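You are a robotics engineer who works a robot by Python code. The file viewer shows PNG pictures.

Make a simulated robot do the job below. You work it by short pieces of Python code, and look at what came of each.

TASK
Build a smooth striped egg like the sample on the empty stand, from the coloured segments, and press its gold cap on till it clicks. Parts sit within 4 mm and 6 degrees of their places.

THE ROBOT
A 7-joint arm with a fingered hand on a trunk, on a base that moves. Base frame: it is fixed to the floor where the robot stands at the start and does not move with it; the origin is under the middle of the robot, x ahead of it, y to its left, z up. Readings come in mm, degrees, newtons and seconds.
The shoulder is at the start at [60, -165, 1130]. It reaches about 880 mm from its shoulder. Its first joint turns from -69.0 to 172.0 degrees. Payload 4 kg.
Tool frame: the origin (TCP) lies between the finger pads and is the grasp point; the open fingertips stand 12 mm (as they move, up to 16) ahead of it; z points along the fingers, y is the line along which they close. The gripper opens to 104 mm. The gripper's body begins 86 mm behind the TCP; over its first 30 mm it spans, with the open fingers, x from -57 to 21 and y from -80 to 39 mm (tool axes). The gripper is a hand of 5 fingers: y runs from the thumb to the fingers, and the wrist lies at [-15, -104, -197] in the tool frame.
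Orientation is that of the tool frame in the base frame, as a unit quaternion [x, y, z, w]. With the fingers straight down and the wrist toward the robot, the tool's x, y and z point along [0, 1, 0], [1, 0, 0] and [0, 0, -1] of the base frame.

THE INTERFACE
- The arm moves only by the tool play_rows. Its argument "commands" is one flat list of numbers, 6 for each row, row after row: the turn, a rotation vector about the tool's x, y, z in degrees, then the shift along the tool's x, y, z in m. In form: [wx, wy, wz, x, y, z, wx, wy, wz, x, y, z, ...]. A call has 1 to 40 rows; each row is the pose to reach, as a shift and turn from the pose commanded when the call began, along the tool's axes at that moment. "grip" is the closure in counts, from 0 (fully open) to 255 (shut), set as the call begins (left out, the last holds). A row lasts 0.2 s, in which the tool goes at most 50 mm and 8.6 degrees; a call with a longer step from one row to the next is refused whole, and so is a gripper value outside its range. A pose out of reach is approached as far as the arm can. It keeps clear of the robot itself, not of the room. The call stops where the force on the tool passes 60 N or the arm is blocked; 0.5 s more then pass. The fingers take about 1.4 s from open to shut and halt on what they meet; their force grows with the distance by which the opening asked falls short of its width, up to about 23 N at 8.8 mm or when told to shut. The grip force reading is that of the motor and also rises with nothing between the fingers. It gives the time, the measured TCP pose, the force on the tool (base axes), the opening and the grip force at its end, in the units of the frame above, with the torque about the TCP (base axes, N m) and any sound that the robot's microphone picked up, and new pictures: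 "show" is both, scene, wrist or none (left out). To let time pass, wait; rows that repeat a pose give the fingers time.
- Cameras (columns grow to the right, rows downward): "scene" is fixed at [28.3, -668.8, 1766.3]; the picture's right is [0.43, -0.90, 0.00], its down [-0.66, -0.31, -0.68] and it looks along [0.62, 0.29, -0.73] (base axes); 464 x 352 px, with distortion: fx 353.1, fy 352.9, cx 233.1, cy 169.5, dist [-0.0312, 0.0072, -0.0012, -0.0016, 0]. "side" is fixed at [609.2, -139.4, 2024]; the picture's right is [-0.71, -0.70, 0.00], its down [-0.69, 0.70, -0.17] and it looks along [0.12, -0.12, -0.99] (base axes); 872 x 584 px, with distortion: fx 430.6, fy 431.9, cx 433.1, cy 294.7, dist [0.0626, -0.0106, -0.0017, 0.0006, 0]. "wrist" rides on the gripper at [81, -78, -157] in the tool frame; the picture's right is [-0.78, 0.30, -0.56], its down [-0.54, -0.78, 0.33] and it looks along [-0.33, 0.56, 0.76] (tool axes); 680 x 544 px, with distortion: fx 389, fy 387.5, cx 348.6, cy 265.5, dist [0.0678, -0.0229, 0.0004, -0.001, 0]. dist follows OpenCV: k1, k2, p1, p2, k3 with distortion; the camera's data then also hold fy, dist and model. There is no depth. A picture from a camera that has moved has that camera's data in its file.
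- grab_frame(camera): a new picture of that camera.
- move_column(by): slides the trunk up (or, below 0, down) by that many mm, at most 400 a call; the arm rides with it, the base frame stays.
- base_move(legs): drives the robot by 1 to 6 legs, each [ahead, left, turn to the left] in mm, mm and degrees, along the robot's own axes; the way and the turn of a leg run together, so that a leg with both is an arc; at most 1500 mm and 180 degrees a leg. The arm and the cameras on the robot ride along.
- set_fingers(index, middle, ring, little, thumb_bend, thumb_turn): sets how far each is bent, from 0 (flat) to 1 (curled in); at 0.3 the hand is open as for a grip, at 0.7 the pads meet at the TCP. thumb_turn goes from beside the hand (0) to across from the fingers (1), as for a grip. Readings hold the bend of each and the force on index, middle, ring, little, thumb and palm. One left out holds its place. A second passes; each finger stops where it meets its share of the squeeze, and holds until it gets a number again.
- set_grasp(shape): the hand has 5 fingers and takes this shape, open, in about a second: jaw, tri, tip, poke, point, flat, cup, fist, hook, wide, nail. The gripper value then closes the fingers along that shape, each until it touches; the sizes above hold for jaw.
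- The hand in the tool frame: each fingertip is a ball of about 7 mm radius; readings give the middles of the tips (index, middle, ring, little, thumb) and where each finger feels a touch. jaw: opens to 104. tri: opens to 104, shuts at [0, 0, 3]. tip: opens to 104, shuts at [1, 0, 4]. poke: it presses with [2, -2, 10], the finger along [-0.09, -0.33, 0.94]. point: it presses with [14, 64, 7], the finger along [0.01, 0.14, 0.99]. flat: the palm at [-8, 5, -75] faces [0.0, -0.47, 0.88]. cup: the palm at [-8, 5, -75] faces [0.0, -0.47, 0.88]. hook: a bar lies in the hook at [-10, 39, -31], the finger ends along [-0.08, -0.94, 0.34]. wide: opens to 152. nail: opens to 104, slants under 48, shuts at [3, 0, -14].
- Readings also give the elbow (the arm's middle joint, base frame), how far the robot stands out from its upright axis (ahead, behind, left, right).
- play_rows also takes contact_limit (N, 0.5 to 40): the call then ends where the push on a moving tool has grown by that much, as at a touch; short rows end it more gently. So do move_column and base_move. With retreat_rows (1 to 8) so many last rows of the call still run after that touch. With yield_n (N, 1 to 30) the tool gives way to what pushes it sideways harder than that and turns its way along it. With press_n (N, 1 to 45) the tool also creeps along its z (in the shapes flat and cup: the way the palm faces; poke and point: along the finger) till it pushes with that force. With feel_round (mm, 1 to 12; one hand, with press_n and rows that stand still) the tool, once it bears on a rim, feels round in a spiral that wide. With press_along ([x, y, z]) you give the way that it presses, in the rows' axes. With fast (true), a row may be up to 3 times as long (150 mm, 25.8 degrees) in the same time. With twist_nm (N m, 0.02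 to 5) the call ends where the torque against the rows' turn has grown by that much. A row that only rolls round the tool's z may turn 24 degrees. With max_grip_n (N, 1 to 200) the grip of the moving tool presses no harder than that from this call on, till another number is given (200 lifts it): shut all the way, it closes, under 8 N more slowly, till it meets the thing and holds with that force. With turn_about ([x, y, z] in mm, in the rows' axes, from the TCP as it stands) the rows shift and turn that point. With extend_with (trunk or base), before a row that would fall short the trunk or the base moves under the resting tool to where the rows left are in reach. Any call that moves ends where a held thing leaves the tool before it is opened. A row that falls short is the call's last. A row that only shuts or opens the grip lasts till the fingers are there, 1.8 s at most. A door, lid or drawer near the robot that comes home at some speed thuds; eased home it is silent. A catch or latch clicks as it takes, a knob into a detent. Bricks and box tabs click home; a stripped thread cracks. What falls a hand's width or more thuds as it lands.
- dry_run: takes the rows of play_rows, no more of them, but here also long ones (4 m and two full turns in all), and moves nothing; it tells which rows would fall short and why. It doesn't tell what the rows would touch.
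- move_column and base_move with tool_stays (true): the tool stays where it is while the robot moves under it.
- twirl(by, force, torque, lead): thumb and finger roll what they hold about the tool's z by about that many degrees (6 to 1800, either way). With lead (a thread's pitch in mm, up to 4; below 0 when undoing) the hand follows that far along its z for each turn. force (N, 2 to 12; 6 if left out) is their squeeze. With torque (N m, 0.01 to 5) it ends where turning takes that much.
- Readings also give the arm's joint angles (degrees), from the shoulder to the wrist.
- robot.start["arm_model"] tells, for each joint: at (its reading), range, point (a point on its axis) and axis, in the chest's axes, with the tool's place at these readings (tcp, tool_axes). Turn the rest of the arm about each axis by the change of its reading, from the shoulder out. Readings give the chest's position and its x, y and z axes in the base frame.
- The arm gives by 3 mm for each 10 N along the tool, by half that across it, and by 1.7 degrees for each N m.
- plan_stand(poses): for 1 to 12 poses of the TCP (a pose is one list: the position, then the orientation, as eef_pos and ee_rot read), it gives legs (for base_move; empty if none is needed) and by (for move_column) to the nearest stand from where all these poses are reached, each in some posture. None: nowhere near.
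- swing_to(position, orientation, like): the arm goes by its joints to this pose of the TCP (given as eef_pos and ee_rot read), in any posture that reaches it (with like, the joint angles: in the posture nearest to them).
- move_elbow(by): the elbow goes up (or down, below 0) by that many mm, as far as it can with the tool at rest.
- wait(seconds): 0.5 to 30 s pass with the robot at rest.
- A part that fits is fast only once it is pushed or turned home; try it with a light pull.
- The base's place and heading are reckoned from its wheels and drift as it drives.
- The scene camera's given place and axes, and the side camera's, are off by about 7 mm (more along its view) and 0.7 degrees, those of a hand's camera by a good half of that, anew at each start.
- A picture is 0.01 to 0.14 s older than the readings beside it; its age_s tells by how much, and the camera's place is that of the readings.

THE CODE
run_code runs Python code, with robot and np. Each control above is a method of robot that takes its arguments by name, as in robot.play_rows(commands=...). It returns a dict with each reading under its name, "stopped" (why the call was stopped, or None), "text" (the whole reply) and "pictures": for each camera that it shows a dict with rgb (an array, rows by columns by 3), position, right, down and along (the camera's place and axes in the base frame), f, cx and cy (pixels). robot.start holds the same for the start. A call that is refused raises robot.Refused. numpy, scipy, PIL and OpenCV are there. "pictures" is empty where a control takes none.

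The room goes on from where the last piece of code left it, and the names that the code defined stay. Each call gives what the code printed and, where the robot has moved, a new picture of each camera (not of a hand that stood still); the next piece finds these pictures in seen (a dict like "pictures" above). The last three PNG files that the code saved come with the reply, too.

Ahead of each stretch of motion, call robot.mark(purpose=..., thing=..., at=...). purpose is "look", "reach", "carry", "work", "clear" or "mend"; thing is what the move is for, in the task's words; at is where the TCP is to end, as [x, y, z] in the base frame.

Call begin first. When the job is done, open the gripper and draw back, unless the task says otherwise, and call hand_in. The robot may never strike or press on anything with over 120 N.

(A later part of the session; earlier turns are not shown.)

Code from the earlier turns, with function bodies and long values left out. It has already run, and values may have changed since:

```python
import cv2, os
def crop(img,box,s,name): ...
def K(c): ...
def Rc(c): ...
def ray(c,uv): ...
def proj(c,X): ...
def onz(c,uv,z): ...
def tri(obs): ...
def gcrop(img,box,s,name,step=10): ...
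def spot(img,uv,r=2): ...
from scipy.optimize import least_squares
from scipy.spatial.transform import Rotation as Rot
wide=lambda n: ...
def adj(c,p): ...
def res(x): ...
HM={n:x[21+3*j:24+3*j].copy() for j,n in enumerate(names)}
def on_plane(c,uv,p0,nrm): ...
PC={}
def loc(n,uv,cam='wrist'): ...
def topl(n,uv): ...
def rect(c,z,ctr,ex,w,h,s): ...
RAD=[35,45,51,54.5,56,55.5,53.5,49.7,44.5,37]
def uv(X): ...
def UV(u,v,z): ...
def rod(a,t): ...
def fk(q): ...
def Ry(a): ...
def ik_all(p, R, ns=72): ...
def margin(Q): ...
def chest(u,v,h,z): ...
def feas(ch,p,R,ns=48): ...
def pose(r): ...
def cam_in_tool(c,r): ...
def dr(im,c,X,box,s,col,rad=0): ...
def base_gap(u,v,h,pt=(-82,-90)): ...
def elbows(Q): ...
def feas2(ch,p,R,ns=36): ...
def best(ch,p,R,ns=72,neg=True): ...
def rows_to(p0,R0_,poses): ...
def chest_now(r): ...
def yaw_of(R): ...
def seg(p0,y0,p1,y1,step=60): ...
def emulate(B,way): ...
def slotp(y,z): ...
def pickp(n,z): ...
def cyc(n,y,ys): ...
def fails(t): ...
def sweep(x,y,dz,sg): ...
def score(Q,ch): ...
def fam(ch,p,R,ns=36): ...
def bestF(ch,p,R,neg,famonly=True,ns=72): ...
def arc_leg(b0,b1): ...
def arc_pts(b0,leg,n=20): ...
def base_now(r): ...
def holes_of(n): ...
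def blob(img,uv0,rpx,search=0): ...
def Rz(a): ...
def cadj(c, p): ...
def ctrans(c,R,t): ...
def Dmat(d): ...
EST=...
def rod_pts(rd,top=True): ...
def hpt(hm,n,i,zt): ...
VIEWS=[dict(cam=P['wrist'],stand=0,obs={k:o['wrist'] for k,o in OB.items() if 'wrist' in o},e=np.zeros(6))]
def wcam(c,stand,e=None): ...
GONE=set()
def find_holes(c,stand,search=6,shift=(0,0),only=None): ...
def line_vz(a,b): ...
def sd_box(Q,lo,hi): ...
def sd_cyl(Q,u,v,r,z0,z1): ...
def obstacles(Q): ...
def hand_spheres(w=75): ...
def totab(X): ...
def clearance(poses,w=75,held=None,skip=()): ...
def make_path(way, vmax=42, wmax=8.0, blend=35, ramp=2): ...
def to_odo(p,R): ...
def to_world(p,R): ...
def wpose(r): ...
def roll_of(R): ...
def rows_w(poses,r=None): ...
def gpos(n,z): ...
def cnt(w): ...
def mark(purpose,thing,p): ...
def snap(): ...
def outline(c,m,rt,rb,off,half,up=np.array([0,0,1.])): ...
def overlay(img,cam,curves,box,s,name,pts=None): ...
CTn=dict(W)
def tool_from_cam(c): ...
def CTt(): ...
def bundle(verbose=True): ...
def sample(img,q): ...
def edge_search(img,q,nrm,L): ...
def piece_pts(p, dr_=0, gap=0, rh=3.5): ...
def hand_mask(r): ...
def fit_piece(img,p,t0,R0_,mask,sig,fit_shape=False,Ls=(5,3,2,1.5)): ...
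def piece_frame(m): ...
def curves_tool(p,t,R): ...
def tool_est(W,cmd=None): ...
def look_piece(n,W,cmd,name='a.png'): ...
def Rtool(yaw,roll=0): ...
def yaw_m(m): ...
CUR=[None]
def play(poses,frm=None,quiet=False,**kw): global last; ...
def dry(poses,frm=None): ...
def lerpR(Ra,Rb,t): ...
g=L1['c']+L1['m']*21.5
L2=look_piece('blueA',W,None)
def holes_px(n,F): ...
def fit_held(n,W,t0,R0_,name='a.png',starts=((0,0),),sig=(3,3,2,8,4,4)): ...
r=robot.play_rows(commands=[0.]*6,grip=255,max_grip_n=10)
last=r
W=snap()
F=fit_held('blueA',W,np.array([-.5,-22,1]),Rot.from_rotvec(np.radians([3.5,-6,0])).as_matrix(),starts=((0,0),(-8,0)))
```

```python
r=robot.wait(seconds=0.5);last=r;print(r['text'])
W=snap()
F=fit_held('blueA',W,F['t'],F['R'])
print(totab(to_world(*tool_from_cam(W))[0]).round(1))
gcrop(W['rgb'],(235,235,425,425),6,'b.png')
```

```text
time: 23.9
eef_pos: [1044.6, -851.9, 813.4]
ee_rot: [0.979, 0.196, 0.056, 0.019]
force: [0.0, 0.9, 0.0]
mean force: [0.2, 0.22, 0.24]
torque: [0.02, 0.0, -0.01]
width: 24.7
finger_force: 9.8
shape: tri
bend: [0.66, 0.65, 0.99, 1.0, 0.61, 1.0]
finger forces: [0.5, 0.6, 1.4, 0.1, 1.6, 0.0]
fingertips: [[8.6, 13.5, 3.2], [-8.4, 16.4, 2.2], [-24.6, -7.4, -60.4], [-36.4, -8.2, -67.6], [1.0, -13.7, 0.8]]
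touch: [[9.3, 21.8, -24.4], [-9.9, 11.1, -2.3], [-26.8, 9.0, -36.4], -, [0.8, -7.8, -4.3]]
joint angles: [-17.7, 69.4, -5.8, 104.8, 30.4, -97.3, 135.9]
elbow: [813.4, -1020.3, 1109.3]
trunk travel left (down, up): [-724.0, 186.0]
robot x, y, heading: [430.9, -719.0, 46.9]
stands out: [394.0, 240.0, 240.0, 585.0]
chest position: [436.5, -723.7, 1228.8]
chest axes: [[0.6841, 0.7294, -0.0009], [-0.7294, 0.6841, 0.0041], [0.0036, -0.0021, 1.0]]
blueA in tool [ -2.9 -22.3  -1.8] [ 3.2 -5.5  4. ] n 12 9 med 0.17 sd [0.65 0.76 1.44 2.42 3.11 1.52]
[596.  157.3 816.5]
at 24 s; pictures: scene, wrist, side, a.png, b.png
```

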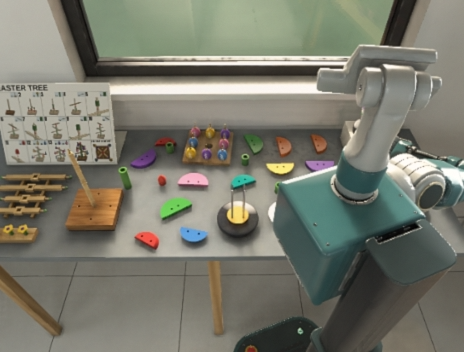

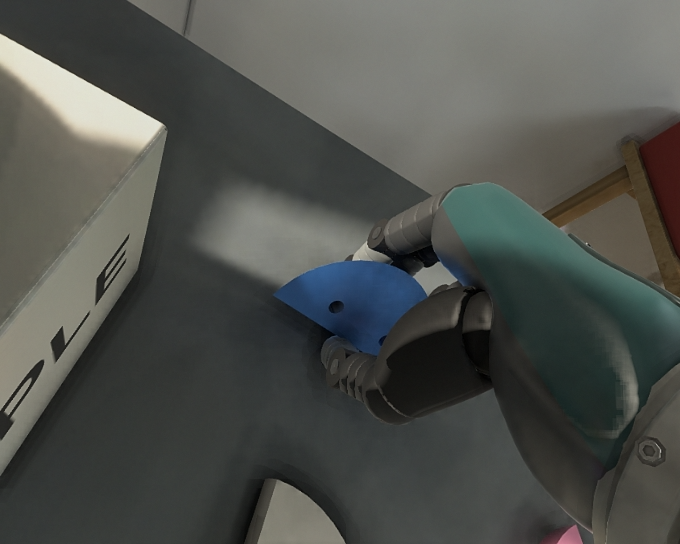

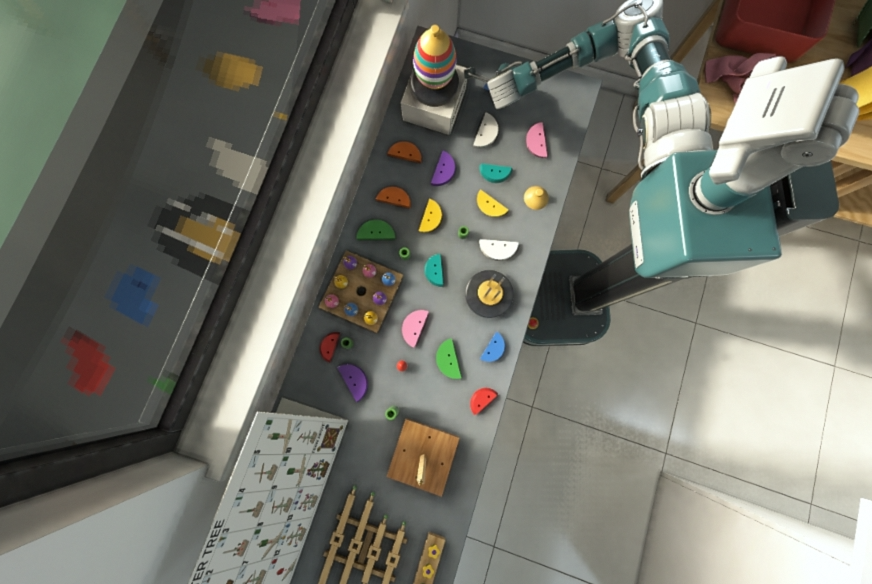

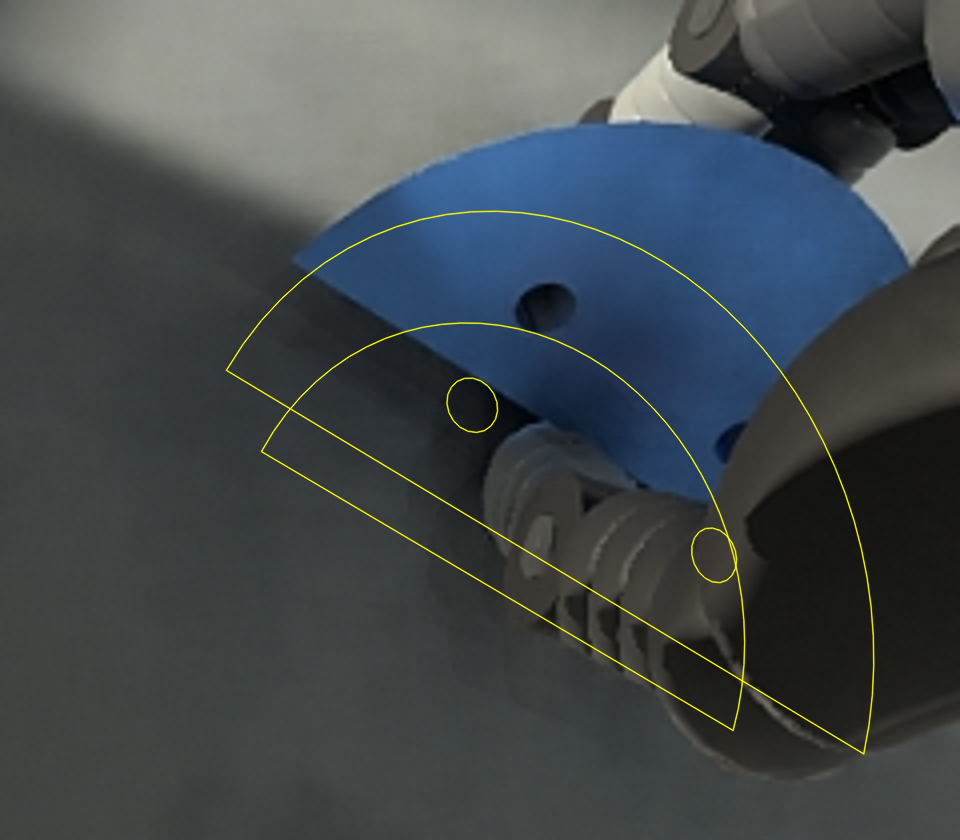

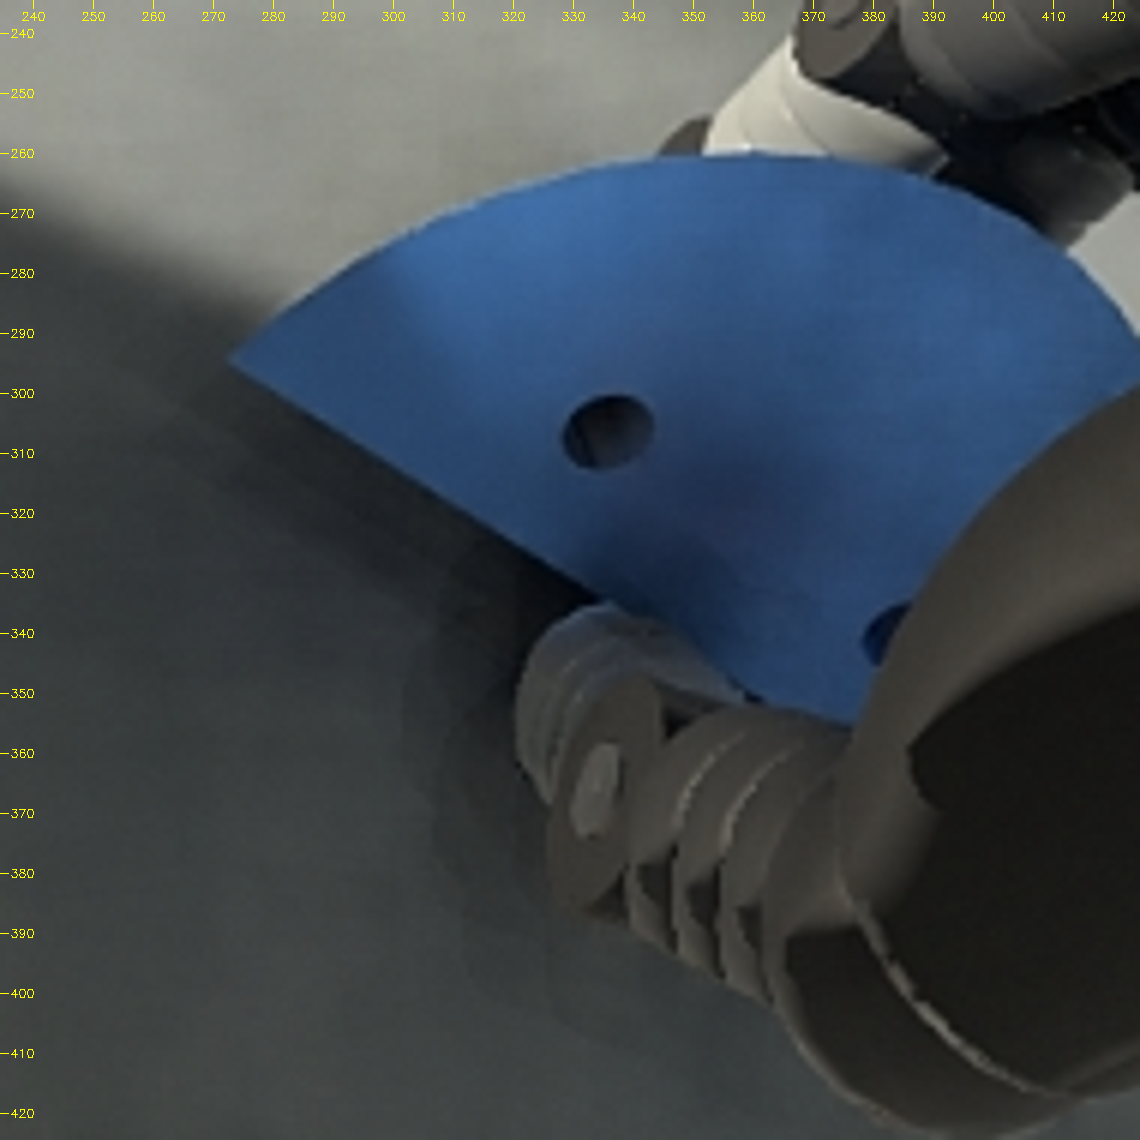

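```python
p=PC['blueA'];c=CTt()
def f(x):
    R=Rot.from_rotvec(np.radians(x[3:6])).as_matrix();X=np.array([[18,12,0],[-18,12,0],[45,0.2,0]])@R.T+x[:3]
    e=[(proj(c,X)-[(335.7,306.3),(386,342),(272.5,294.3)]).ravel()]
    Y=(on_plane(c,[(360,260),(400,268),(310,270),(420,286)],x[:3],R[:,2])-x[:3])@R
    return np.r_[e[0],(np.linalg.norm(Y,axis=1)-45)*2]
Sx=least_squares(f,[0,-10,-10,-40,-6,0]);print(Sx.x.round(1),np.abs(Sx.fun).max())
F=fit_piece(W['rgb'],p,Sx.x[:3],Rot.from_rotvec(np.radians(Sx.x[3:])).as_matrix(),hand_mask(last)*0,(3,3,3,5,5,5))
print(F['t'].round(1),np.degrees(Rot.from_matrix(F['R']).as_rotvec()).round(1),F['n'],F['nin'])
overlay(W['rgb'],c,curves_tool(p,F['t'],F['R']),(200,230,440,440),4,'a.png')
print('tips',[(F['R'].T@(np.array(t)-F['t'])).round(1) for t in last['fingertips']])
print('touch',last['touch'])
for t in [[9.3,21.8,-24.4],[-9.9,11.1,-2.3],[-26.8,9.0,-36.4],[0.8,-7.8,-4.3]]: print((F['R'].T@(np.array(t)-F['t'])).round(1))
pt,Rt=tool_est(W);print('bottom flat corners z',[(pt+Rt@(F['t']+F['R']@[s*35,0,14]))[2].round(1) for s in(-1,1)])
```

```text
[ -0.2  -7.8  -1.5 -51.   11.7   1.9] 0.9233668896680598
[ 0.4 -7.5 -1.7] [-52.2  13.4   1.2] 103 88
tips [array([ 5.3,  8.1, 20.9]), array([-11.3,  12.7,  19.3]), array([-12. ,  48.8, -39.3]), array([-21.9,  55.3, -46.5]), array([ 0.6, -5.8, -3.3])]
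touch [[9.3, 21.8, -24.4], [-9.9, 11.1, -2.3], [-26.8, 9.0, -36.4], None, [0.8, -7.8, -4.3]]
[11.1 34.7 11.3]
[-11.4  13.1  12.2]
[-20.5  40.4 -12.8]
[ 1.   1.8 -1.7]
bottom flat corners z [np.float64(798.3), np.float64(819.5)]
at 24 s; pictures: a.png
```

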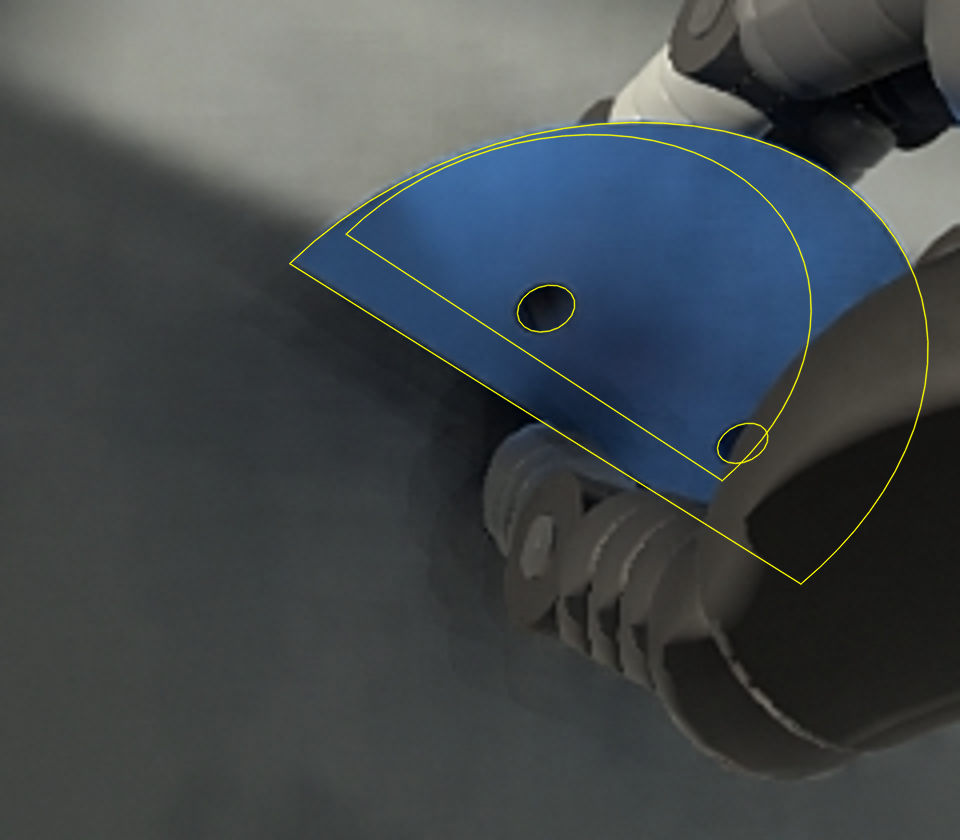

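```python
r=robot.play_rows(commands=[0.]*6,grip=cnt(36));print(r['width'],r['finger forces'],r.get('touch'))
r=robot.play_rows(commands=[0.]*6*3,grip=cnt(72));last=r;CUR[0]=None;print(r['text'])
W=snap()
F=fit_held('blueA',W,np.array([-.5,-21,2]),Rot.from_rotvec(np.radians([3.5,-6,0])).as_matrix(),sig=(5,5,2,1,1,8))
```

```text
37.0 [0.1, 0.0, 0.1, 0.0, 0.1, 0.1] None
time: 27.0
eef_pos: [1044.6, -851.9, 813.5]
ee_rot: [0.979, 0.196, 0.056, 0.019]
force: [-0.2, -0.1, 0.9]
mean force: [0.04, 0.07, -0.17]
torque: [0.01, -0.01, 0.02]
width: 71.1
finger_force: 0.1
shape: tri
bend: [0.43, 0.42, 0.95, 0.96, 0.42, 0.99]
finger forces: [0.0, 0.1, 0.0, 0.1, 0.1, 0.0]
fingertips: [[8.0, 43.0, 4.0], [-9.0, 43.4, 2.9], [-25.4, -7.8, -54.9], [-36.2, -8.0, -62.3], [0.6, -43.4, 2.5]]
joint angles: [-17.7, 69.4, -5.8, 104.8, 30.4, -97.3, 135.9]
elbow: [813.4, -1020.3, 1109.3]
joints allow a turn about the tool's z of: [60.0, -90.0]
trunk travel left (down, up): [-724.0, 186.0]
robot x, y, heading: [430.9, -719.0, 46.9]
stands out: [394.0, 240.0, 240.0, 599.0]
chest position: [436.4, -723.7, 1228.8]
chest axes: [[0.6841, 0.7294, -0.0009], [-0.7293, 0.6841, 0.0041], [0.0036, -0.0021, 1.0]]
blueA in tool [  2.4 -30.8  -3.5] [ 3.2 -8.6  9.1] n 36 25 med 0.35 sd [0.45 0.8  1.45 0.98 0.77 0.98]
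at 27 s; pictures: scene, wrist, side, a.png
```

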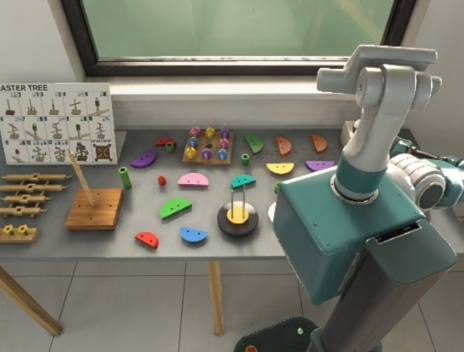

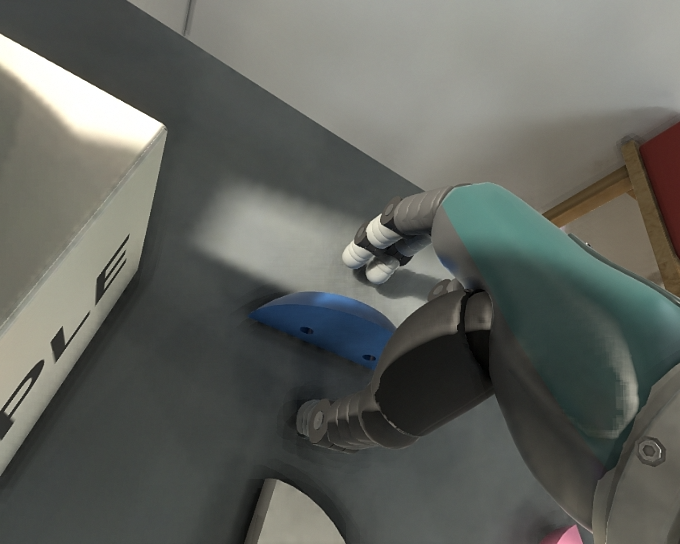

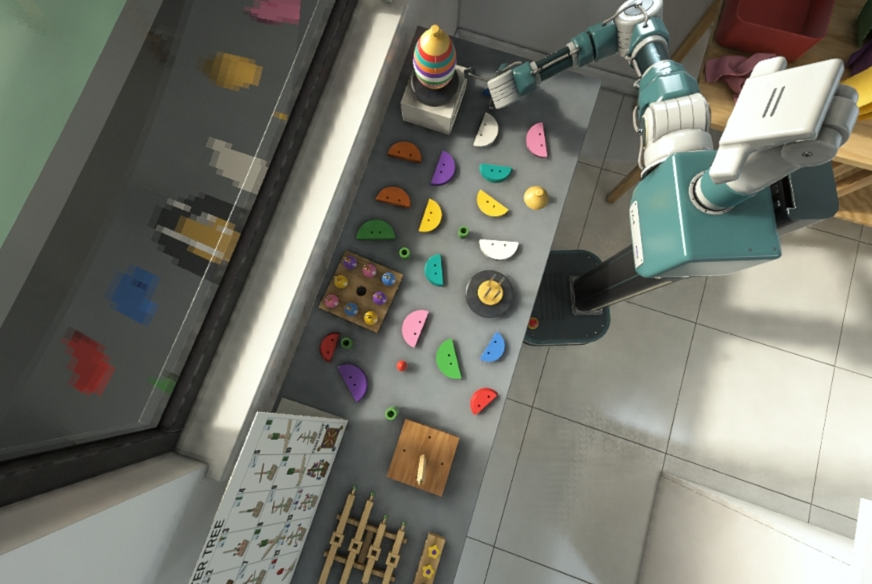

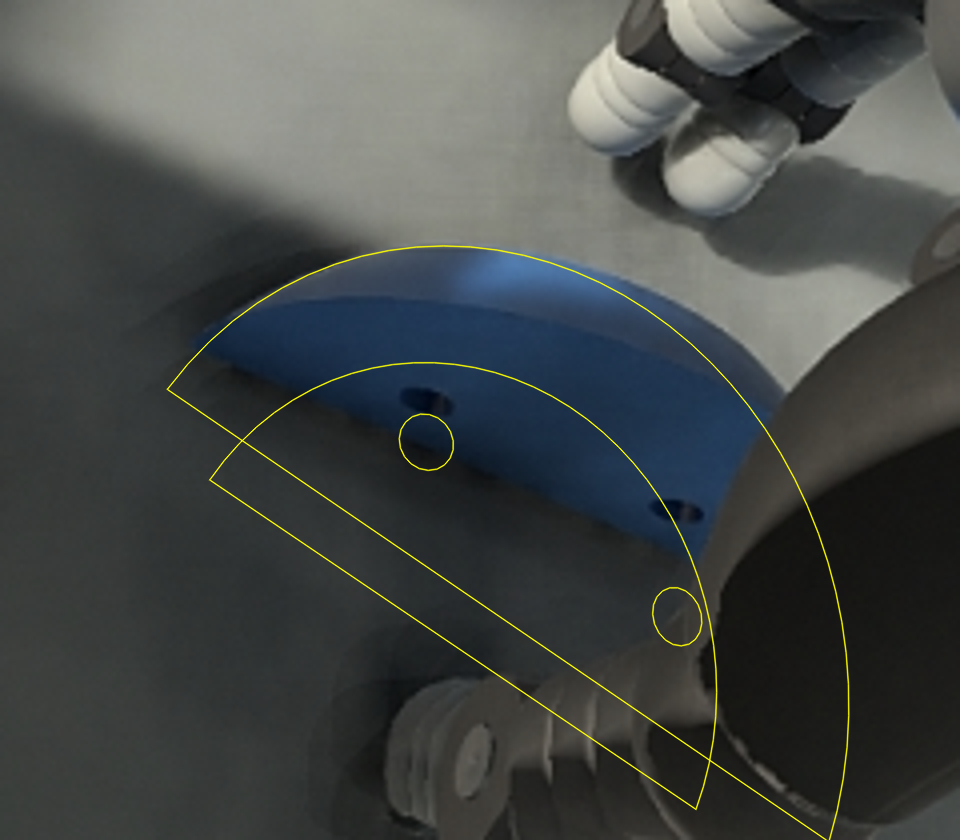

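```python
c=CTt();pt,Rt=tool_est(W);nrm=Rt.T@[0,0,-1.]
def stand_pose(x):
    R=Rot.from_rotvec(nrm*np.radians(x[2])).as_matrix()@Rot.from_rotvec(np.radians([3.5,-6,0])).as_matrix()@rod(np.array([1.,0,0]),-np.pi/2)
    t=np.array([x[0],x[1],0]);t[2]=(pt[2]-799.7+x[3]-t[:2]@nrm[:2])/nrm[2];return t,R
def f(x):
    t,R=stand_pose(x);X=np.array([[18,12,0],[-18,12,0],[45,0.2,0]])@R.T+t
    return np.r_[(proj(c,X)-[(306.3,330),(369,357.3),(248.5,315.5)]).ravel(),x[3]/2]
Sx=least_squares(f,[0,-5,0,0]);print(Sx.x.round(1),Sx.fun.round(1));t,R=stand_pose(Sx.x)
F=fit_piece(W['rgb'],p,t,R,hand_mask(last),(2,2,2,.4,.4,3));print(F['t'].round(1),np.degrees(Rot.from_matrix(F['R']).as_rotvec()).round(1),F['n'],F['nin'])
overlay(W['rgb'],c,curves_tool(p,F['t'],F['R']),(200,230,440,440),4,'a.png');FS=F
print('flat face z',(pt+Rt@F['t'])[2])
# joints of index and thumb, from the discs in the first close picture
for nm,q,xx in[('index DIP',(357.3,238),16),('index PIP',(388.5,211),17),('thumb IP',(319,416),9)]: print(nm,on_plane(c,q,[xx,0,0],np.array([1.,0,0])).round(1))
print('thumb IP at w45',on_plane(c,(324.5,395),[9,0,0],np.array([1.,0,0])).round(1),'index DIP',on_plane(c,(347.5,260),[16,0,0],np.array([1.,0,0])).round(1))
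```

```text
[-2.4 -8.2 -3.7  2.1] [ 0.8 -0.3  0.3  0.3 -1.  -0.1  1.1]
[-1.9 -8.4 16.5] [-86.4  -1.3  -7.8] 92 89
flat face z 797.8614457204111
index DIP [[16.  43.5 -8.8]]
index PIP [[ 17.   47.1 -34.3]]
thumb IP [[  9.  -47.7 -18.8]]
thumb IP at w45 [[  9.  -39.4 -17.5]] index DIP [[16.  29.3 -7.1]]
at 27 s; pictures: a.png
```

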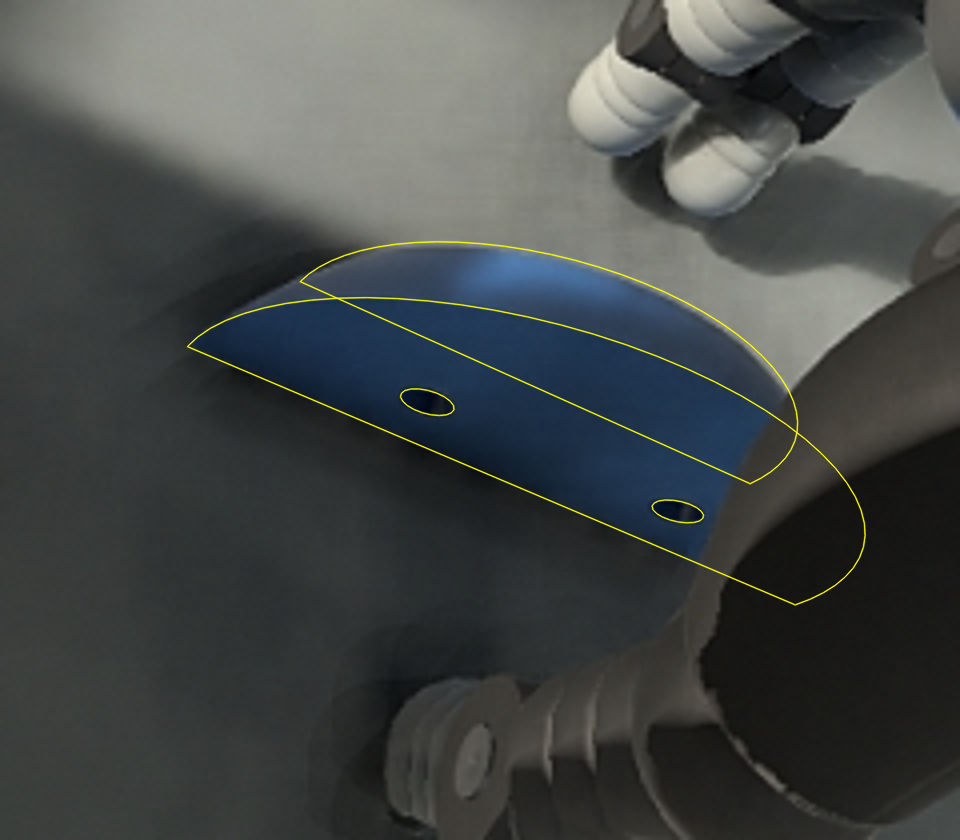

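```python
# hand camera depth from the nail's touch on the table (1.7 mm)
d=-CTn['position']/np.linalg.norm(CTn['position']);EST['he']=EST['he'].copy();EST['he'][:3]+=Rc(CTn)@(-d*1.7/d[2]);HE=EST['he'].copy();print(HE.round(2))
t,R=FS['t']-d*1.7/d[2],FS['R'];F=fit_piece(W['rgb'],p,t,R,hand_mask(last),(2,2,2,.4,.4,3));print(F['t'].round(1),(pt+Rt@F['t'])[2].round(1))
ctr=pt+Rt@(F['t']+F['R']@[0,0,7]);yw=yaw_m(Rt@F['R'][:,2]);print(yw,yaw_of(Rt),totab(ctr))
g=np.r_[ctr[:2],799.7+24];Rg=Rtool(yw,6)
poses=[(pt+(g-pt)*a,lerpR(Rt,Rg,a)) for a in(.4,.8,1)]
print(clearance(poses,70))
mark('mend','blue segment',g)
r=play(poses,frm=(pt,Rt),grip=cnt(30))
r=play([poses[-1]]*5,grip=255,max_grip_n=5);print(r['touch'] if 'touch' in r else None,r['finger_force'])
for k in(1,2):
    r=play([(g-[0,0,2*k-1],Rg)]+[(g-[0,0,2*k],Rg)]*4);print(r.get('touch'),r['finger_force'])
```

```text
[-1.41  2.11 -4.14 -0.44  0.17  0.11]
[-1.  -9.2 14.8] 799.6
-90.14443819235409 -94.53739870330055 [594.29061937 158.03588902 799.67420414]
{'sample': (25, 'row', 0, 'sph', 20)}
t 28.1 stop None tcp [594.2 157.6 824.4] yaw -90.7 err [-0.5 -0.1  0.7] F [-0.4, -0.1, 0.4] w 34.5 ff [0.0, 0.0, 0.1, 0.0, 0.1, 0.0] q [-27  73   2 107  34 -91 134] {}
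t 30.5 stop None tcp [594.4 157.6 824.3] yaw -90.7 err [-0.4 -0.3  0.6] F [0.5, -0.5, 1.3] w 10.7 ff [2.3, 2.0, 0.0, 0.0, 4.3, 0.0] q [-27  73   2 107  34 -91 134] {'mean force': [-0.03, 0.01, 0.17], 'touch': [[6.6, 7.1, 4.4], [-8.2, 6.4, 4.6], None, None, [-0.3, -7.2, 2.5]]}
[[6.6, 7.1, 4.4], [-8.2, 6.4, 4.6], None, None, [-0.3, -7.2, 2.5]] 5.3
t 31.6 stop None tcp [594.2 157.6 823.7] yaw -90.6 err [-0.5 -0.1  2. ] F [-0.1, -0.9, 2.3] w 10.7 ff [2.4, 2.3, 0.0, 0.1, 4.6, 0.0] q [-26  73   2 107  34 -91 134] {'mean force': [-0.15, -0.18, 2.81], 'touch': [[7.6, 6.7, 3.9], [-8.7, 6.4, 3.7], None, None, [-0.3, -7.1, 2.0]]}
[[7.6, 6.7, 3.9], [-8.7, 6.4, 3.7], None, None, [-0.3, -7.1, 2.0]] 4.9
t 32.7 stop None tcp [593.9 155.7 822.3] yaw -90.6 err [-2.3 -0.7  2.6] F [-0.4, -0.6, 3.4] w 10.7 ff [2.5, 2.2, 0.0, 0.1, 4.9, 0.1] q [-26  72   2 107  34 -91 134] {'mean force': [-0.25, 0.35, 3.4], 'touch': [[8.0, 6.8, 3.1], [-8.5, 6.4, 3.7], None, None, [-0.5, -7.7, 3.0]]}
[[8.0, 6.8, 3.1], [-8.5, 6.4, 3.7], None, None, [-0.5, -7.7, 3.0]] 4.5
at 33 s; pictures: scene, wrist, side
```

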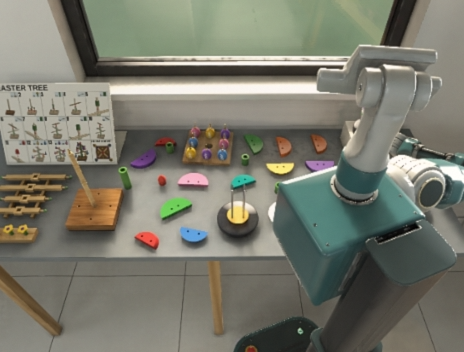

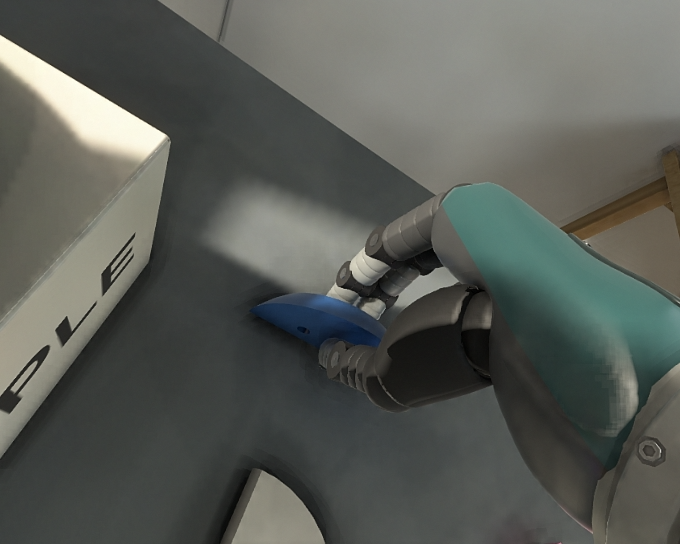

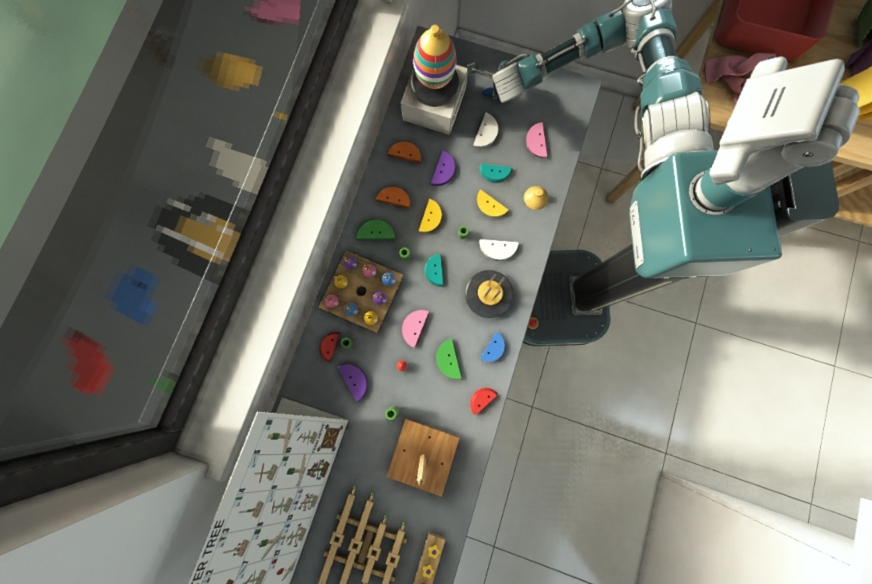

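```python
W=snap();pt,Rt=tool_est(W);c=CTt()
R0_=Rt.T@np.c_[np.cross([0,0,1.],Rg[:,1]*[1,1,0]),[0,0,1.],Rg[:,1]*[1,1,0]];t0=np.array([0,-7,pt[2]-799.7])
print(np.linalg.det(R0_))
def hand_mask(r):
    m=np.zeros((544,680),np.uint8);c=CTt()
    cv2.fillPoly(m,[np.array([(400,195),(500,175),(680,280),(680,544),(580,544),(490,395),(400,452),(362,420),(364,370),(380,320),(420,288)])],1)
    t=np.array(r['fingertips'])
    for k,base,rr in[(0,(9,t[0][1]+12,-30),7.5),(1,(-10,t[1][1]+12,-30),7.5),(4,(0,t[4][1]-10,-22),9.5)]:
        for a in np.linspace(0,1,8):
            X=t[k]*(1-a)+np.array(base)*a;q=proj(c,X)[0];cv2.circle(m,(int(q[0]),int(q[1])),int((rr+2*a)*389/((X-c['position'])@c['along'])),1,-1)
    return m
mk=hand_mask(last);mk[:300]=0
F=fit_piece(W['rgb'],p,t0,R0_,mk,(3,1,2,.5,.5,2),Ls=(8,5,3,2,1.5));print(F['t'].round(1),np.degrees(Rot.from_matrix(F['R']).as_rotvec()).round(1),F['n'],F['nin'],F['sd'].round(2))
overlay(W['rgb'],c,curves_tool(p,F['t'],F['R']),(200,230,440,440),4,'a.png');FH=F
def rodc(): return np.r_[EST['rod'][:2],0]
def slot_tool(F,yaw,zbot):
    a=np.radians(yaw+EST['rod'][2]);m=np.array([np.cos(a),np.sin(a),0]);R=piece_frame(m)@F['R'].T
    return rodc()+[0,0,zbot+14]-R@F['t'],R
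ch=to_world(*chest_now(last))
for yaw in(0,180):
  for zb in(995,875):
    ps,Rs=slot_tool(FH,yaw,zb);print(yaw,zb,bestF(ch,ps,Rs,True,False),bestF(ch,ps,Rs,False,False),clearance([(ps,Rs)],14))
```

```text
0.9999999999999994
[-2.5 -7.7 22.3] [-89.9  -5.9  -3.8] 65 62 [0.36 0.43 0.98 0.17 0.43 0.21 0.13 0.09 0.06]
0 995 (array([ 80,  23, -95,  78, 135, -89,  75]), 26) (array([  89,   21, -111,   78,  -33,   83, -112]), 32) {'rods': (7, 'row', 0, 'sph', 1)}
0 875 (array([  70,   18, -101,   65,  131,  -85,   63]), 30) (array([  76,   16, -111,   65,  -40,   81, -121]), 34) {'rods': (-12, 'row', 0, 'sph', 1), 'stand': (19, 'row', 0, 'sph', 12)}
180 995 (array([  98,  -22, -116,  113,   70, -112,  -19]), 1) (array([  98,  -22, -116,  113, -110,  112,  161]), 1) {'rods': (7, 'row', 0, 'sph', 1)}
180 875 (array([  77,  -21, -129,  102,   52, -111,  -20]), 2) (array([  77,  -21, -129,  102, -128,  111,  160]), 2) {'rods': (-7, 'row', 0, 'sph', 1), 'stand': (21, 'row', 0, 'sph', 12)}
at 33 s; pictures: a.png
```

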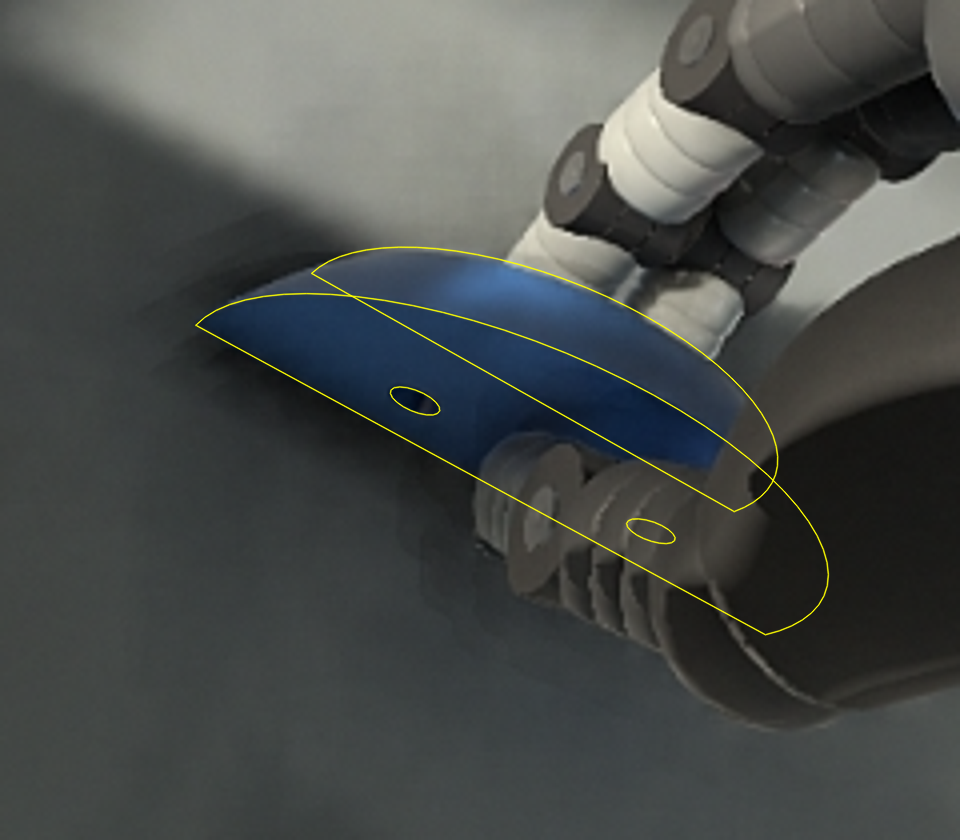

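```python
def make_path2(way,vmax=42,wmax=8.0,blend=35,ramp=2):
    Rb=way[0][1];A=np.array([np.r_[p,np.degrees(Rot.from_matrix(R@Rb.T).as_rotvec())] for p,R in way])
    L=lambda d:np.maximum(np.linalg.norm(d[...,:3],axis=-1),np.linalg.norm(d[...,3:],axis=-1)*vmax/wmax)
    pts=[A[0]]
    for i in range(1,len(A)-1):
        l0,l1=L(A[i]-A[i-1]),L(A[i+1]-A[i]);b=blend[i-1] if np.ndim(blend) else blend
        a=A[i]+(A[i-1]-A[i])*min(b/max(l0,1e-6),.5);c=A[i]+(A[i+1]-A[i])*min(b/max(l1,1e-6),.5)
        for t in np.linspace(0,1,12): pts.append((1-t)**2*a+2*t*(1-t)*A[i]+t*t*c)
    pts.append(A[-1]);pts=np.array(pts);s=np.r_[0,np.cumsum(L(np.diff(pts,axis=0))+1e-9)];n=1
    while True:
        v=np.minimum(1,np.minimum(np.arange(1,n+1),np.arange(n,0,-1))/(ramp+1.))
        if v.sum()*vmax>=s[-1]: break
        n+=1
    ss=np.cumsum(v)/v.sum()*s[-1];B=np.stack([np.interp(ss,s,pts[:,j]) for j in range(6)],1)
    return [(b[:3],Rot.from_rotvec(np.radians(b[3:])).as_matrix()@Rb) for b in B]
ps,Rs=slot_tool(FH,0,1000)
p0,R_=CUR[0]
path=make_path2([(p0,R_),(UV(585,110,930),R_),(UV(300,40,1050),lerpR(R_,Rs,.4)),(ps+[0,0,45],Rs),(ps,Rs)],blend=(50,120,20))
print(len(path),clearance(path,14),dry(path+[slot_tool(FH,0,880)]))
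def joint_path(qa,qb,n=30):
    ch=to_world(*chest_now(last));out=[]
    for t in np.linspace(0,1,n):
        p,R,pts,_=fk(qa+(np.array(qb)-qa)*t);out.append((ch[0]+ch[1]@p,ch[1]@R))
    return out
qa=bestF(ch,UV(585,110,930),R_,True)[0]
jp=joint_path(qa,(80,23,-95,78,135,-89,75),12);print(qa,[totab(a[0]).round() for a in jp],clearance(jp,14))
```

```text
22 {'rods': (12, 'row', 21, 'sph', 1)} every row is in reach
[-158 -178 -125  125  -45  -99   32] [array([586., 108., 930.]), array([367., 257., 964.]), array([ 134.,  311., 1158.]), array([ -37.,  194., 1413.]), array([-107.,  -69., 1586.]), array([ -92., -369., 1592.]), array([ -37., -586., 1442.]), array([  15., -657., 1220.]), array([  37., -587., 1018.]), array([  28., -417.,  896.]), array([   3., -198.,  887.]), array([  -2.,   19., 1005.])] {'rods': (-23, 'row', 10, 'sph', 19), 'stand': (25, 'row', 10, 'sph', 15)}
at 33 s; pictures: scene, wrist, side
```

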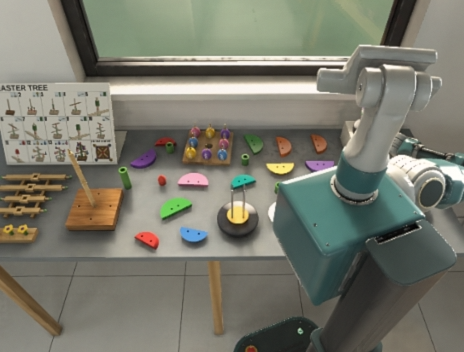

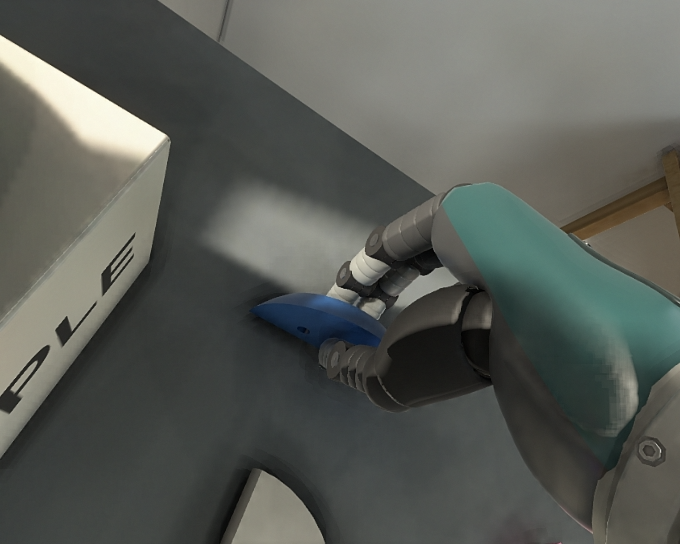

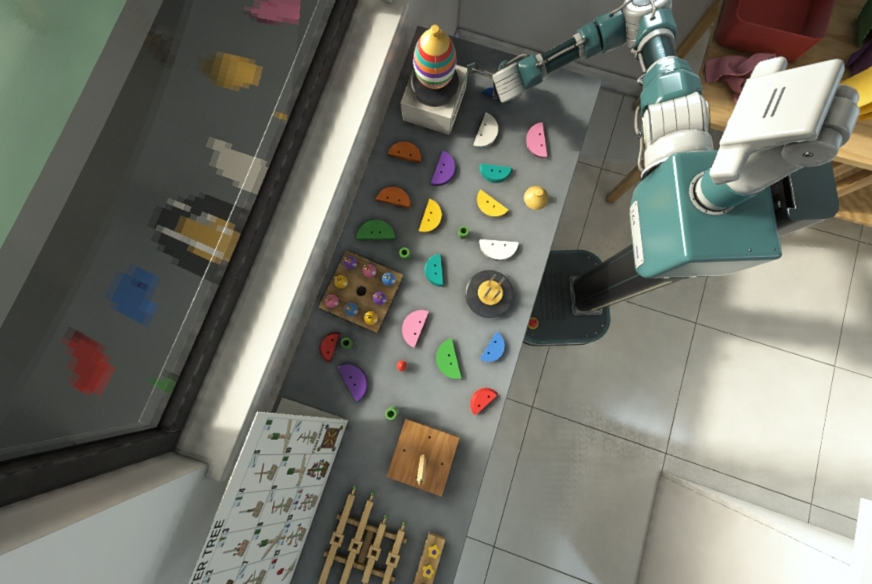

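```python
mark('carry','blue segment',slot_tool(FH,0,875)[0])
r=play(path,grip=255,max_grip_n=12);GONE.add('blueA');print(r.get('touch'),r['elbow'])
```

```text
t 40.2 stop None tcp [  -3.1   21.6 1006.7] yaw 87.3 err [1.  2.  0.3] F [-0.4, -0.8, -0.7] w 9.7 ff [5.9, 5.7, 0.0, 0.1, 11.2, 0.0] q [ 71  23 -81  79 125 -95  82] {'touch': [[9.2, 6.8, 3.4], [-7.8, 5.7, 3.7], None, None, [0.5, -6.9, 2.9]]}
[[9.2, 6.8, 3.4], [-7.8, 5.7, 3.7], None, None, [0.5, -6.9, 2.9]] [885.1, -645.6, 1128.8]
at 40 s; pictures: scene, wrist, side
```

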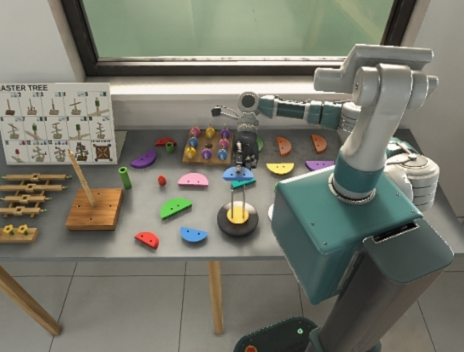

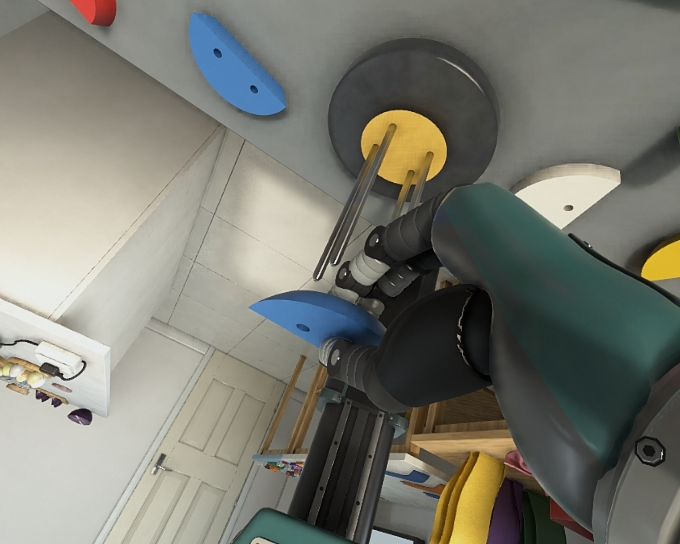

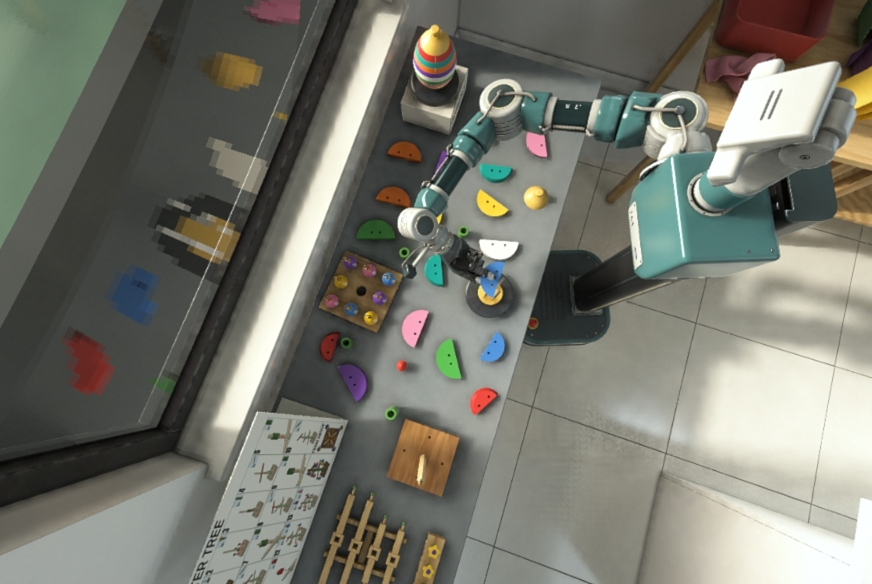

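```python
W=snap();pt,Rt=tool_est(W,path[-1]);c=CTt()
def stand_frame():
    a=np.radians(EST['rod'][2]);v_=np.array([np.cos(a),np.sin(a),0]);return np.r_[EST['rod'][:2],EST['rod'][4]],np.c_[[v_[1],-v_[0],0],v_,[0,0,1.]]
RODS=np.array([(-18,12),(-18,-12),(18,12),(18,-12.)]);RL=136.;RR=2.5;CUPR=35.
def stand_curves(t,R,nl=0):
    cv=[];th=np.linspace(0,2*np.pi,80);cam=R.T@(CTt()['position']-t)
    for a in RODS:
        d=a-cam[:2];s=np.array([-d[1],d[0]])/np.linalg.norm(d)
        cv.append(np.array([[*(a+s*RR),14*nl],[*(a+s*RR),RL-4],[*a,RL],[*(a-s*RR),RL-4],[*(a-s*RR),14*nl]]))
    rr=RAD[nl] if nl else CUPR;cv.append(np.c_[rr*np.cos(th),rr*np.sin(th),th*0+14*nl])
    return [X@R.T+t for X in cv]
ts,Rs_=stand_frame();t0=Rt.T@(ts-pt);R0_=Rt.T@Rs_
overlay(W['rgb'],c,stand_curves(t0,R0_),(280,90,460,300),5,'a.png')
gcrop(W['rgb'],(300,235,360,295),16,'b.png')
```

```text
at 40 s; pictures: a.png, b.png
```

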